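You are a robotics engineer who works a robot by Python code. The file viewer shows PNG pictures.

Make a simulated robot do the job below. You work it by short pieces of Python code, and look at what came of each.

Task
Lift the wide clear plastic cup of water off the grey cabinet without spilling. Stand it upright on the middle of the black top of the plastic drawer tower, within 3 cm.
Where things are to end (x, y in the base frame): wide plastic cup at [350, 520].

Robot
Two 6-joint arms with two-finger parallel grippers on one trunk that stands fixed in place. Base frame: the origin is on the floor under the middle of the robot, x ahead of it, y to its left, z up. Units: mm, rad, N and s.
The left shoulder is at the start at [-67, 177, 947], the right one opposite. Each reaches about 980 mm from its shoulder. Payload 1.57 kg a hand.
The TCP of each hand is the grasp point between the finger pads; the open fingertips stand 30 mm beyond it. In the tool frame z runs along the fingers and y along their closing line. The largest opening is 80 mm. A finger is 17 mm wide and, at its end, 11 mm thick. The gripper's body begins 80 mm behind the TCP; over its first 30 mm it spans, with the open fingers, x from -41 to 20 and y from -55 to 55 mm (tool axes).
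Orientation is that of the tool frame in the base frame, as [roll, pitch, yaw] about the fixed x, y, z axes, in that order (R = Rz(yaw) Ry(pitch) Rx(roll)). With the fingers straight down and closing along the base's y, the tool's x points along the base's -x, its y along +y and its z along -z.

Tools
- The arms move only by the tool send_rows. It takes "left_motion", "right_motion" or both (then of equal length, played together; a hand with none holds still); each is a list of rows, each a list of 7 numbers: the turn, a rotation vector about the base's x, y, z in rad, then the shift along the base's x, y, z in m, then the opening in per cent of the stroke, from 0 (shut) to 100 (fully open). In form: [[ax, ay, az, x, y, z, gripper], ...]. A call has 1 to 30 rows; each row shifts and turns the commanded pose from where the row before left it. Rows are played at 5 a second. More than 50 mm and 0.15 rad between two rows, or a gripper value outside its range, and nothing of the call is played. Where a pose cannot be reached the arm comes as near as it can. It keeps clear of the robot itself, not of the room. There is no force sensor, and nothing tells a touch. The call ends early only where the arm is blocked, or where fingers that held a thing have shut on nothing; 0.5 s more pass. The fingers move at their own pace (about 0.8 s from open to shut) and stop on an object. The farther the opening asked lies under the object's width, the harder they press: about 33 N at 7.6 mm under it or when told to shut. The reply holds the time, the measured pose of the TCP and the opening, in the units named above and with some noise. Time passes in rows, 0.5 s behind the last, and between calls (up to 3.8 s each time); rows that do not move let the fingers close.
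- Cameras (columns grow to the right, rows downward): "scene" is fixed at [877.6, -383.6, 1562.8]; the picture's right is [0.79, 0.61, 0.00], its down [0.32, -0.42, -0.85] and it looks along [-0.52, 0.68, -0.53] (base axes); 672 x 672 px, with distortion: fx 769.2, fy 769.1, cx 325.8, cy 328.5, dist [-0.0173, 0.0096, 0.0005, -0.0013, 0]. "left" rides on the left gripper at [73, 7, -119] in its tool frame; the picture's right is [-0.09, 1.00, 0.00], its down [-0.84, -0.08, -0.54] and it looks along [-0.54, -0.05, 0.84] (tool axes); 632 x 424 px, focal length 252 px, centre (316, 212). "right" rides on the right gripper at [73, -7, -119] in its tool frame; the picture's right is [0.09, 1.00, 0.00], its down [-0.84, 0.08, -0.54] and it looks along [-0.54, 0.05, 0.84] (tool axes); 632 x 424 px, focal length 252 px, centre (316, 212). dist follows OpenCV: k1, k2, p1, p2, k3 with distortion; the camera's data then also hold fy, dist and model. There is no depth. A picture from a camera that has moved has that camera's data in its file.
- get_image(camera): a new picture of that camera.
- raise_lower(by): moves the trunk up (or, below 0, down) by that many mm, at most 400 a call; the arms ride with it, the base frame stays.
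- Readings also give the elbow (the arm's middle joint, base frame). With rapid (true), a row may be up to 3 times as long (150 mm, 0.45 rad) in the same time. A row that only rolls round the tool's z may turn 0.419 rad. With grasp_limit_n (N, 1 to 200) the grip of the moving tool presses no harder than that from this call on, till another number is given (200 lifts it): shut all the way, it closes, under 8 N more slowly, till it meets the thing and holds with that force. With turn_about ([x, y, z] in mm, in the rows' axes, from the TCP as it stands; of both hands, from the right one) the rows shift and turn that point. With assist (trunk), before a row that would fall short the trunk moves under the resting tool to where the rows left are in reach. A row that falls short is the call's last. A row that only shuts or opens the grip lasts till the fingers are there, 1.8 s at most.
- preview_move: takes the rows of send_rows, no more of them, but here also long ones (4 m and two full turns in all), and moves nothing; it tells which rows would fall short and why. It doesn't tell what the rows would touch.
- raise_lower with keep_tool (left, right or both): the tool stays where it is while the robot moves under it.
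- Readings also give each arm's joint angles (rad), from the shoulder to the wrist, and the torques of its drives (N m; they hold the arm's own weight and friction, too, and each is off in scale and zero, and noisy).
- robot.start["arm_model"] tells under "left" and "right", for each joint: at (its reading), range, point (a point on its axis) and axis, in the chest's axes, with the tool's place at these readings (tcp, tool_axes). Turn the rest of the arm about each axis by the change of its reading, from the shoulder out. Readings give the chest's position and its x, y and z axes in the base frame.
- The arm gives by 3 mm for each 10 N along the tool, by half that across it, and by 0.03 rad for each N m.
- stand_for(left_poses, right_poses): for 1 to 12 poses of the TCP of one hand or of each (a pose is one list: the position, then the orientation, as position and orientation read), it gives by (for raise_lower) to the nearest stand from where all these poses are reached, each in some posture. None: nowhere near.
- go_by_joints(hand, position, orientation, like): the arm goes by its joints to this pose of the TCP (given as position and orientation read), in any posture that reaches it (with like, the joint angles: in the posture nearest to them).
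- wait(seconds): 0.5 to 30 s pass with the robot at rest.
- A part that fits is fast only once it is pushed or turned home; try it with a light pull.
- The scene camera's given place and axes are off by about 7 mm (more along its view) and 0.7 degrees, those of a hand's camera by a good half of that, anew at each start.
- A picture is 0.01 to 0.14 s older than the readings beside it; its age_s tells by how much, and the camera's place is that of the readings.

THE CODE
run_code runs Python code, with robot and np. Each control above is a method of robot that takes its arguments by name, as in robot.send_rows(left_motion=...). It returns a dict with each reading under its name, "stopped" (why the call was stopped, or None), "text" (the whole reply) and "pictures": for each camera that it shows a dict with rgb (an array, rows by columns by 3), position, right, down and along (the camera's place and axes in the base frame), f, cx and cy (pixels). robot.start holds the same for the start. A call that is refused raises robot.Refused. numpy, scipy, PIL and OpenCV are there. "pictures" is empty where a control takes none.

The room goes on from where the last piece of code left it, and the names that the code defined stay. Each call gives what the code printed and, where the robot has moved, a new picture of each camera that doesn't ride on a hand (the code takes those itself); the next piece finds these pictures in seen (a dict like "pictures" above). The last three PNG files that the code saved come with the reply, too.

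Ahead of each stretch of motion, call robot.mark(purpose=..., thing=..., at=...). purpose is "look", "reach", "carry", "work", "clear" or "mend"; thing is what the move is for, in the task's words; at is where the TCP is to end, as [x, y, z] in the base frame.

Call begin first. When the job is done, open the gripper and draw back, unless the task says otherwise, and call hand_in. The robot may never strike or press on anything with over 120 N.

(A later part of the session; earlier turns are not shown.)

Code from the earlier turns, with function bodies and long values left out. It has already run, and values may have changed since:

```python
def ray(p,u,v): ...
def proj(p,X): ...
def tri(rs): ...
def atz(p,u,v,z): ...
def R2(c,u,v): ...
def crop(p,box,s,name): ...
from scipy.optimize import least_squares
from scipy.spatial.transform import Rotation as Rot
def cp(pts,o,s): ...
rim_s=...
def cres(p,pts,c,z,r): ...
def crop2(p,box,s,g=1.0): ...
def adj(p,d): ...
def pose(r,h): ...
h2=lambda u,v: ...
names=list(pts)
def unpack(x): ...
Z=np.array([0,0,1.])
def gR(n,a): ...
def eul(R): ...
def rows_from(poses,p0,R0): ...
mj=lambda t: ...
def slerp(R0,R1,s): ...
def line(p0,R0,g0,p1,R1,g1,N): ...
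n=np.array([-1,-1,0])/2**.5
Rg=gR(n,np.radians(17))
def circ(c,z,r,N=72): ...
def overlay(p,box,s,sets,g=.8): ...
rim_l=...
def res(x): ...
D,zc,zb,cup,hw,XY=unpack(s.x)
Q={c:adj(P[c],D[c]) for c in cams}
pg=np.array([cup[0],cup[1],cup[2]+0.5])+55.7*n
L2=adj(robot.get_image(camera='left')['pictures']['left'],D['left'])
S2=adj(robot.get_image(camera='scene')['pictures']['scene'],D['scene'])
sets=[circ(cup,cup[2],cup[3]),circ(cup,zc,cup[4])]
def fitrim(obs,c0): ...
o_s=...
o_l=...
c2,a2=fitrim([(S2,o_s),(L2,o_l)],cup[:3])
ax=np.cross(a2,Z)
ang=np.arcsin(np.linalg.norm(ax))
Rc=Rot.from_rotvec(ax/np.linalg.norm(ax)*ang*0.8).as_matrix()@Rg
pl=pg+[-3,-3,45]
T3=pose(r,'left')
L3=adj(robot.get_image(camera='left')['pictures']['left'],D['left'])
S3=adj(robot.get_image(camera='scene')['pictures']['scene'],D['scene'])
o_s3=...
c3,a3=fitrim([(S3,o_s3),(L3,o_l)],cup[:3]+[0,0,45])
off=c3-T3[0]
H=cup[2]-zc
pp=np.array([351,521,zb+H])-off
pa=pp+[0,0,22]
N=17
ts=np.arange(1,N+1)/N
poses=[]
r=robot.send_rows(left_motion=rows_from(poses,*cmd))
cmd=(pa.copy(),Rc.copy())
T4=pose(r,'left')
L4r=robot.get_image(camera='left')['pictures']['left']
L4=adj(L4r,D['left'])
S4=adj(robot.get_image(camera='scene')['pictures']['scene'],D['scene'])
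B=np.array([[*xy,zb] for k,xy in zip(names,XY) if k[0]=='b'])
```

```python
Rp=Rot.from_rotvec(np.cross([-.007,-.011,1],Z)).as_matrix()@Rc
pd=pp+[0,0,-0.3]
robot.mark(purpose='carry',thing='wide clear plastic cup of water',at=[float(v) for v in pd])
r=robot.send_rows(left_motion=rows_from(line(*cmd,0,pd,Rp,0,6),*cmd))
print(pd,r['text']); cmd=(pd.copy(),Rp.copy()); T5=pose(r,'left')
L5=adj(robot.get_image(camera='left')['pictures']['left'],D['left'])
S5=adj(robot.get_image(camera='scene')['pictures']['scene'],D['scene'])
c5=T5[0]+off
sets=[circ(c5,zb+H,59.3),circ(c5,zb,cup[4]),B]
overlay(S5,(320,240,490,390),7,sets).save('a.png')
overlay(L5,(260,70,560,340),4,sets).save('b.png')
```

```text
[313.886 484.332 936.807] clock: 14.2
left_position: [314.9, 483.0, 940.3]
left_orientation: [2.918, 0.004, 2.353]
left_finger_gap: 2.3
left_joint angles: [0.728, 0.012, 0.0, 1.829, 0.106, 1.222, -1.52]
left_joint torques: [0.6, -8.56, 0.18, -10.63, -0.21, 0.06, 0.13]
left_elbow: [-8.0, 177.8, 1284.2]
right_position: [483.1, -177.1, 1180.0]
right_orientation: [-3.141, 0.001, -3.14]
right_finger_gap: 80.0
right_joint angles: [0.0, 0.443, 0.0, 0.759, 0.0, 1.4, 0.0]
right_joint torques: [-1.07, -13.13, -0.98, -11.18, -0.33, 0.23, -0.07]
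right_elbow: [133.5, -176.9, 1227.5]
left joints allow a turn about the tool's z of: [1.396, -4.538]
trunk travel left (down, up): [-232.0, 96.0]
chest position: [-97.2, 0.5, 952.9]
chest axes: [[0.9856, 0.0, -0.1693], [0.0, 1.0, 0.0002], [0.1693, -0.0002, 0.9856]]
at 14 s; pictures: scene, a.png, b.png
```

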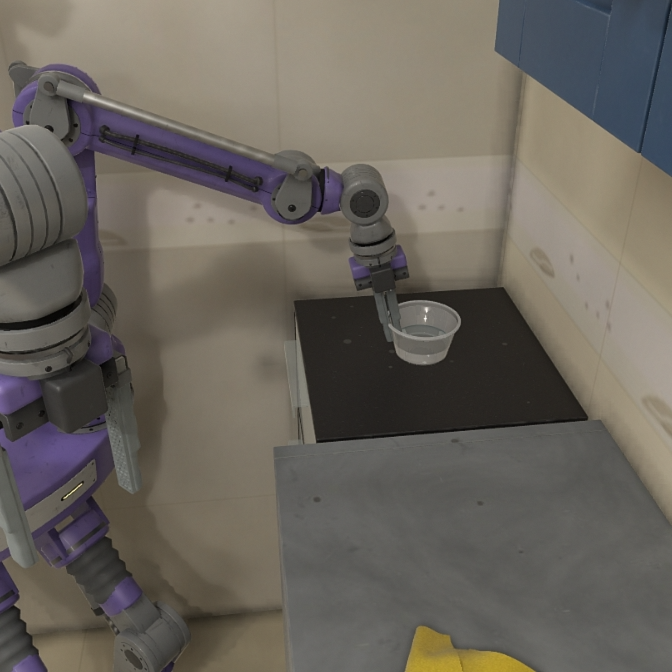

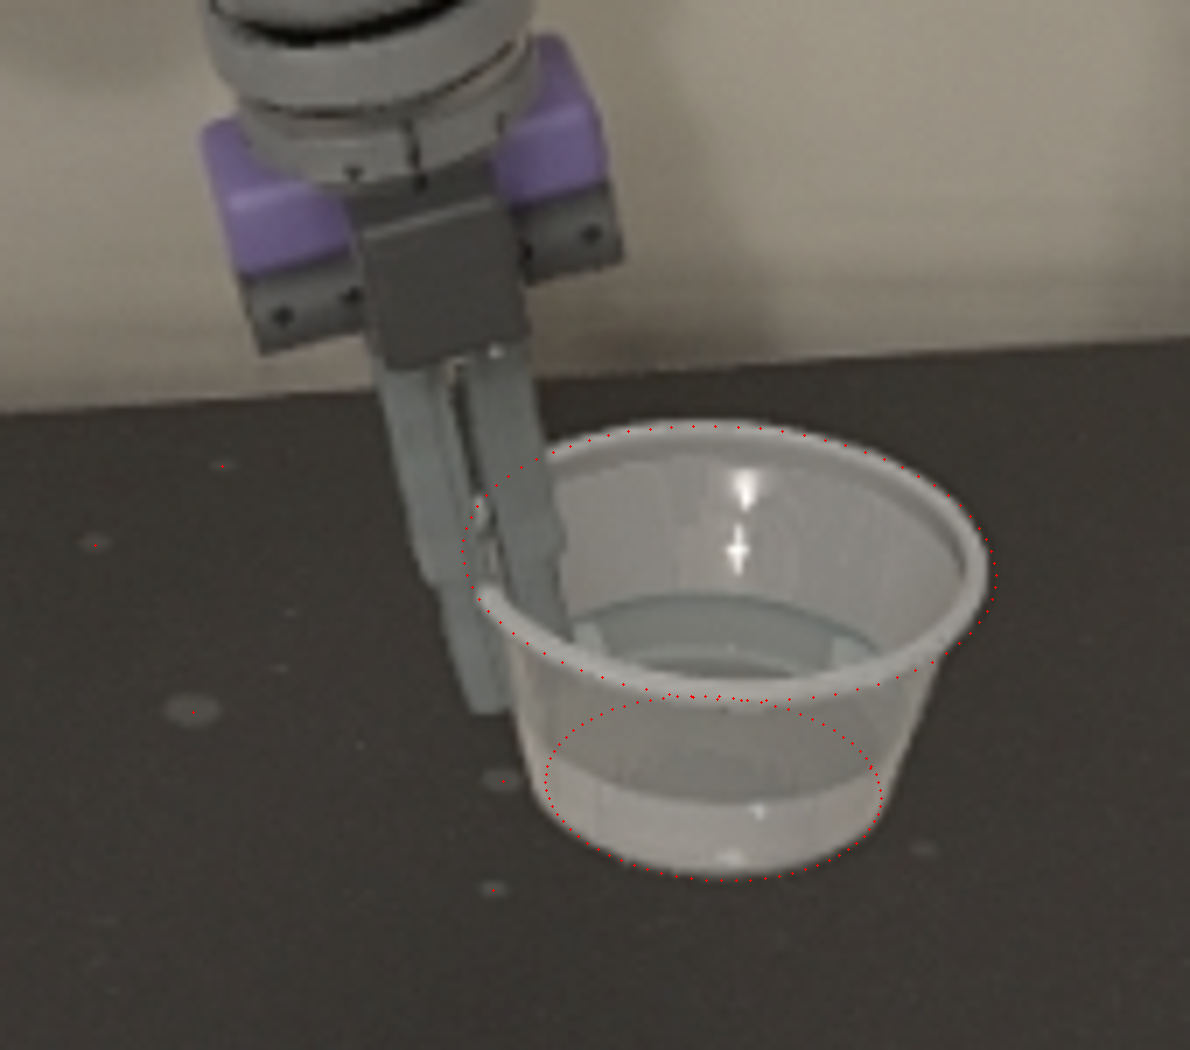

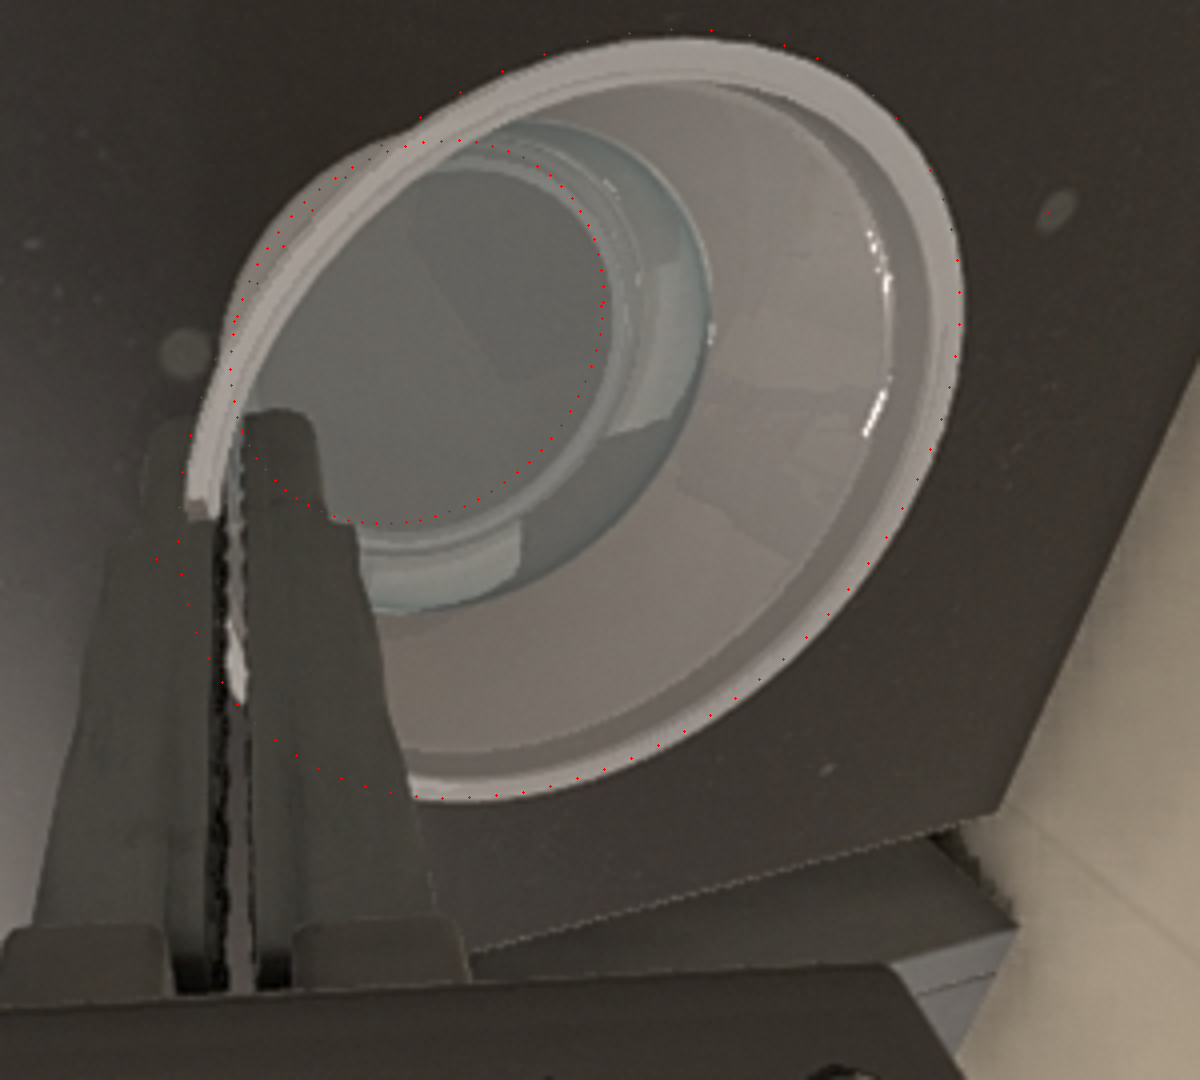

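```python
p1=pd+[0,0,2.5]; p2=p1-Rp[:,2]*130
robot.mark(purpose='clear',thing='wide clear plastic cup of water',at=[float(v) for v in p2])
up=line(p1,Rp,40,p2,Rp,40,8)
up=[(p,R,g if np.linalg.norm(p-p1)<80 else 100) for p,R,g in up]
r=robot.send_rows(left_motion=rows_from([(p1,Rp,0),(p1,Rp,40)]+up,*cmd))
print(r['text']); cmd=(p2.copy(),Rp.copy())
L6=adj(robot.get_image(camera='left')['pictures']['left'],D['left'])
S6=adj(robot.get_image(camera='scene')['pictures']['scene'],D['scene'])
sets=[circ([350,520],zb+H+1,59.3),circ([350,520],zb+1,cup[4])]
overlay(S6,(320,240,490,390),7,sets).save('a.png')
overlay(L6,(0,0,632,424),2,sets).save('b.png')
print(np.mean([atz(S6,u,v,zb) for u,v in [(294,301),(504,287),(317,441),(588,417)]],0))
```

```text
clock: 16.9
left_position: [293.3, 464.1, 1066.8]
left_orientation: [2.929, 0.002, 2.352]
left_finger_gap: 79.8
left_joint angles: [0.764, -0.131, 0.0, 1.431, 0.119, 1.234, -1.56]
left_joint torques: [0.93, -6.95, 0.28, -12.89, -0.02, -0.07, -0.01]
left_elbow: [-41.3, 147.8, 1287.2]
right_position: [483.2, -176.9, 1180.1]
right_orientation: [-3.141, 0.001, -3.14]
right_finger_gap: 80.0
right_joint angles: [0.0, 0.445, 0.0, 0.757, 0.0, 1.4, 0.0]
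right_joint torques: [-1.04, -13.3, -1.12, -11.09, -0.34, 0.19, -0.11]
right_elbow: [133.5, -176.9, 1227.5]
left joints allow a turn about the tool's z of: [1.396, -4.538]
trunk travel left (down, up): [-232.0, 96.0]
chest position: [-97.1, 0.7, 952.8]
chest axes: [[0.9855, 0.0, -0.1694], [0.0, 1.0, 0.0], [0.1694, 0.0, 0.9855]]
[356.674 520.937 876.941]
at 17 s; pictures: scene, a.png, b.png
```

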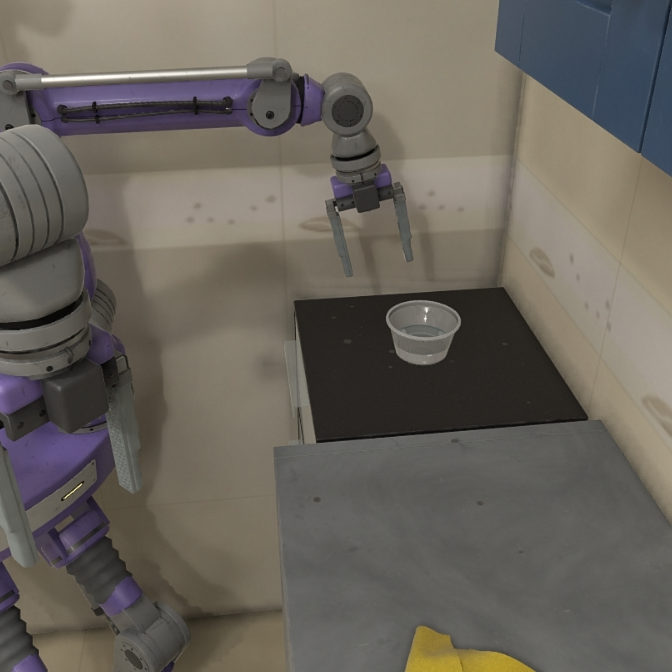

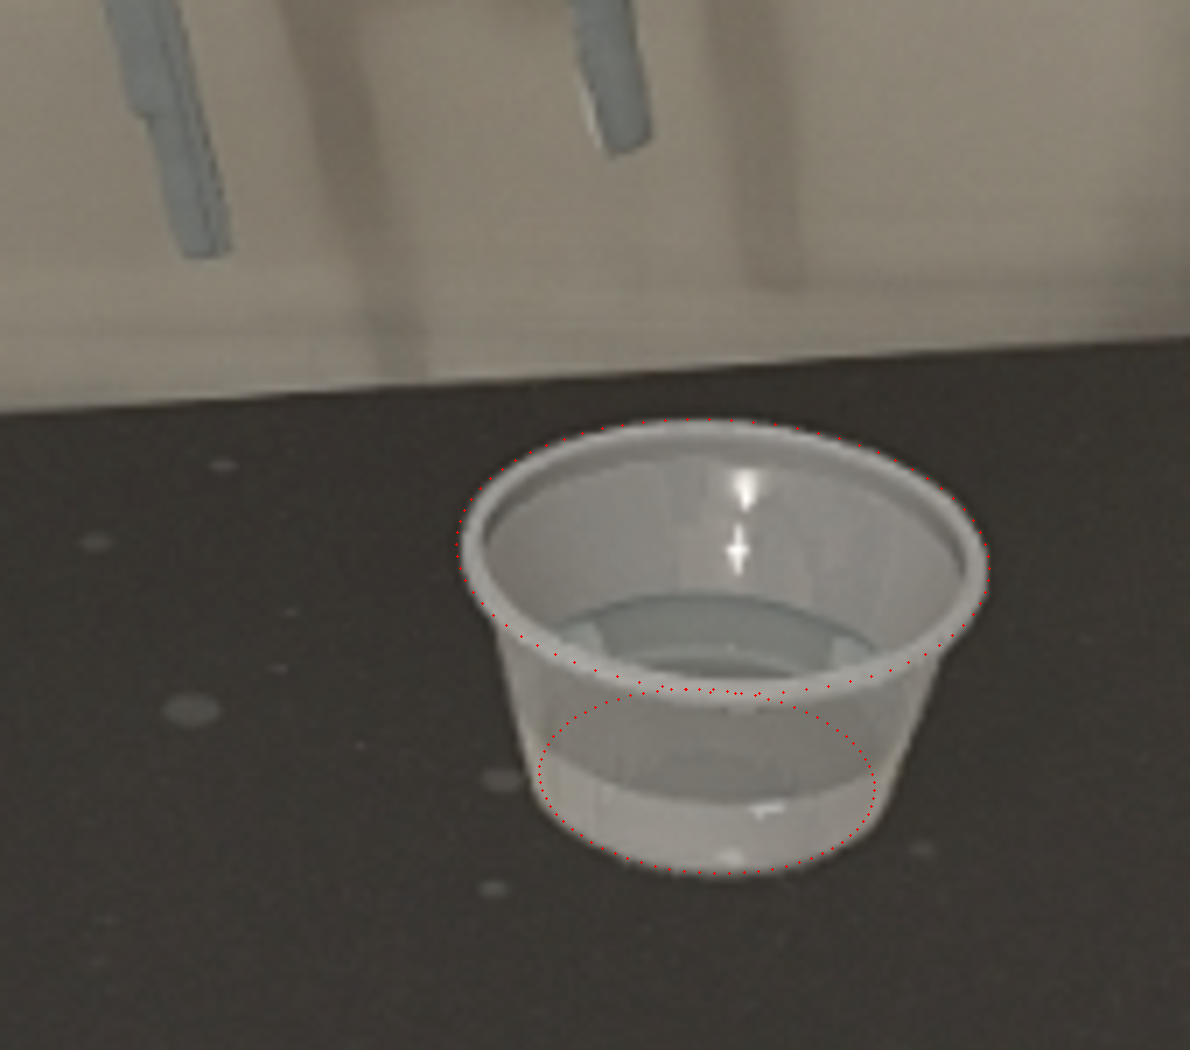

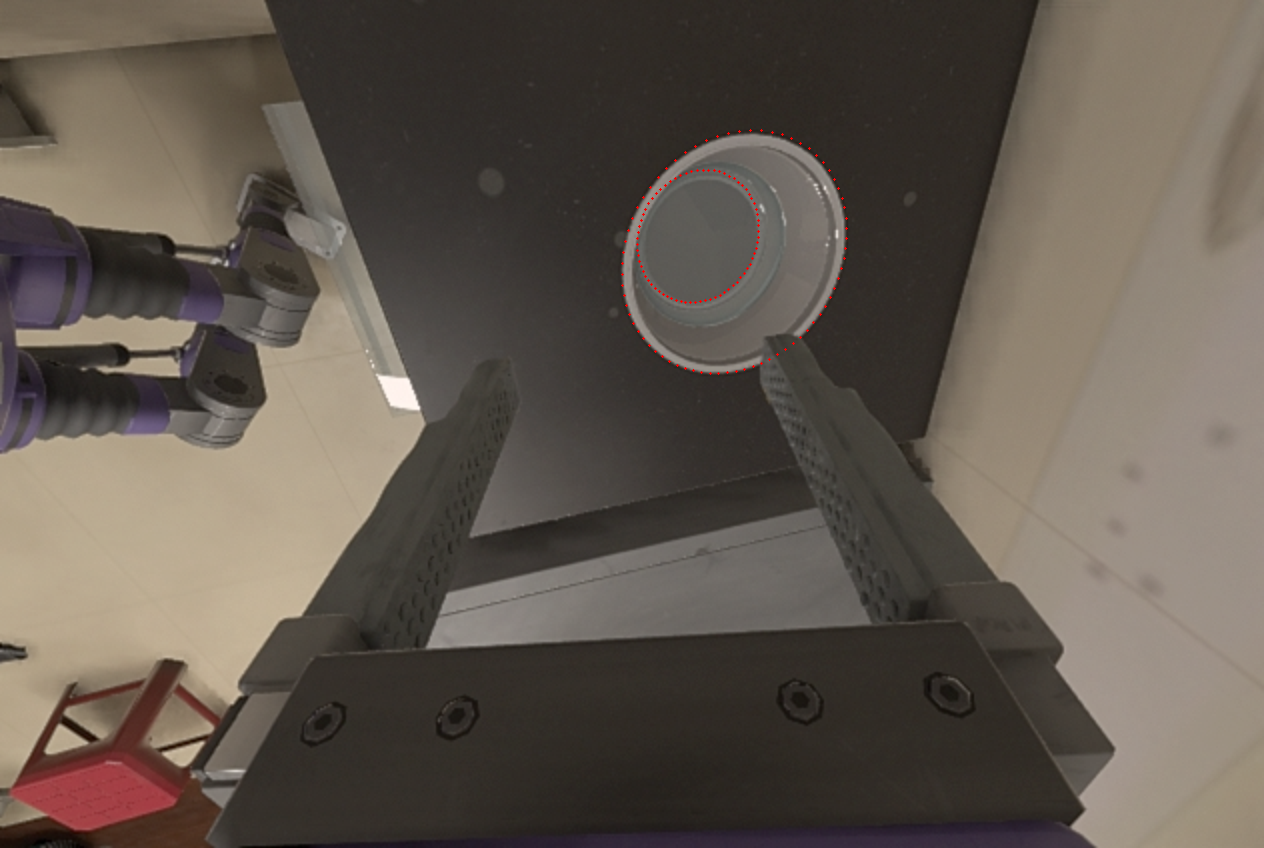

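Request:
hand_in()

```text
Handed in.
```

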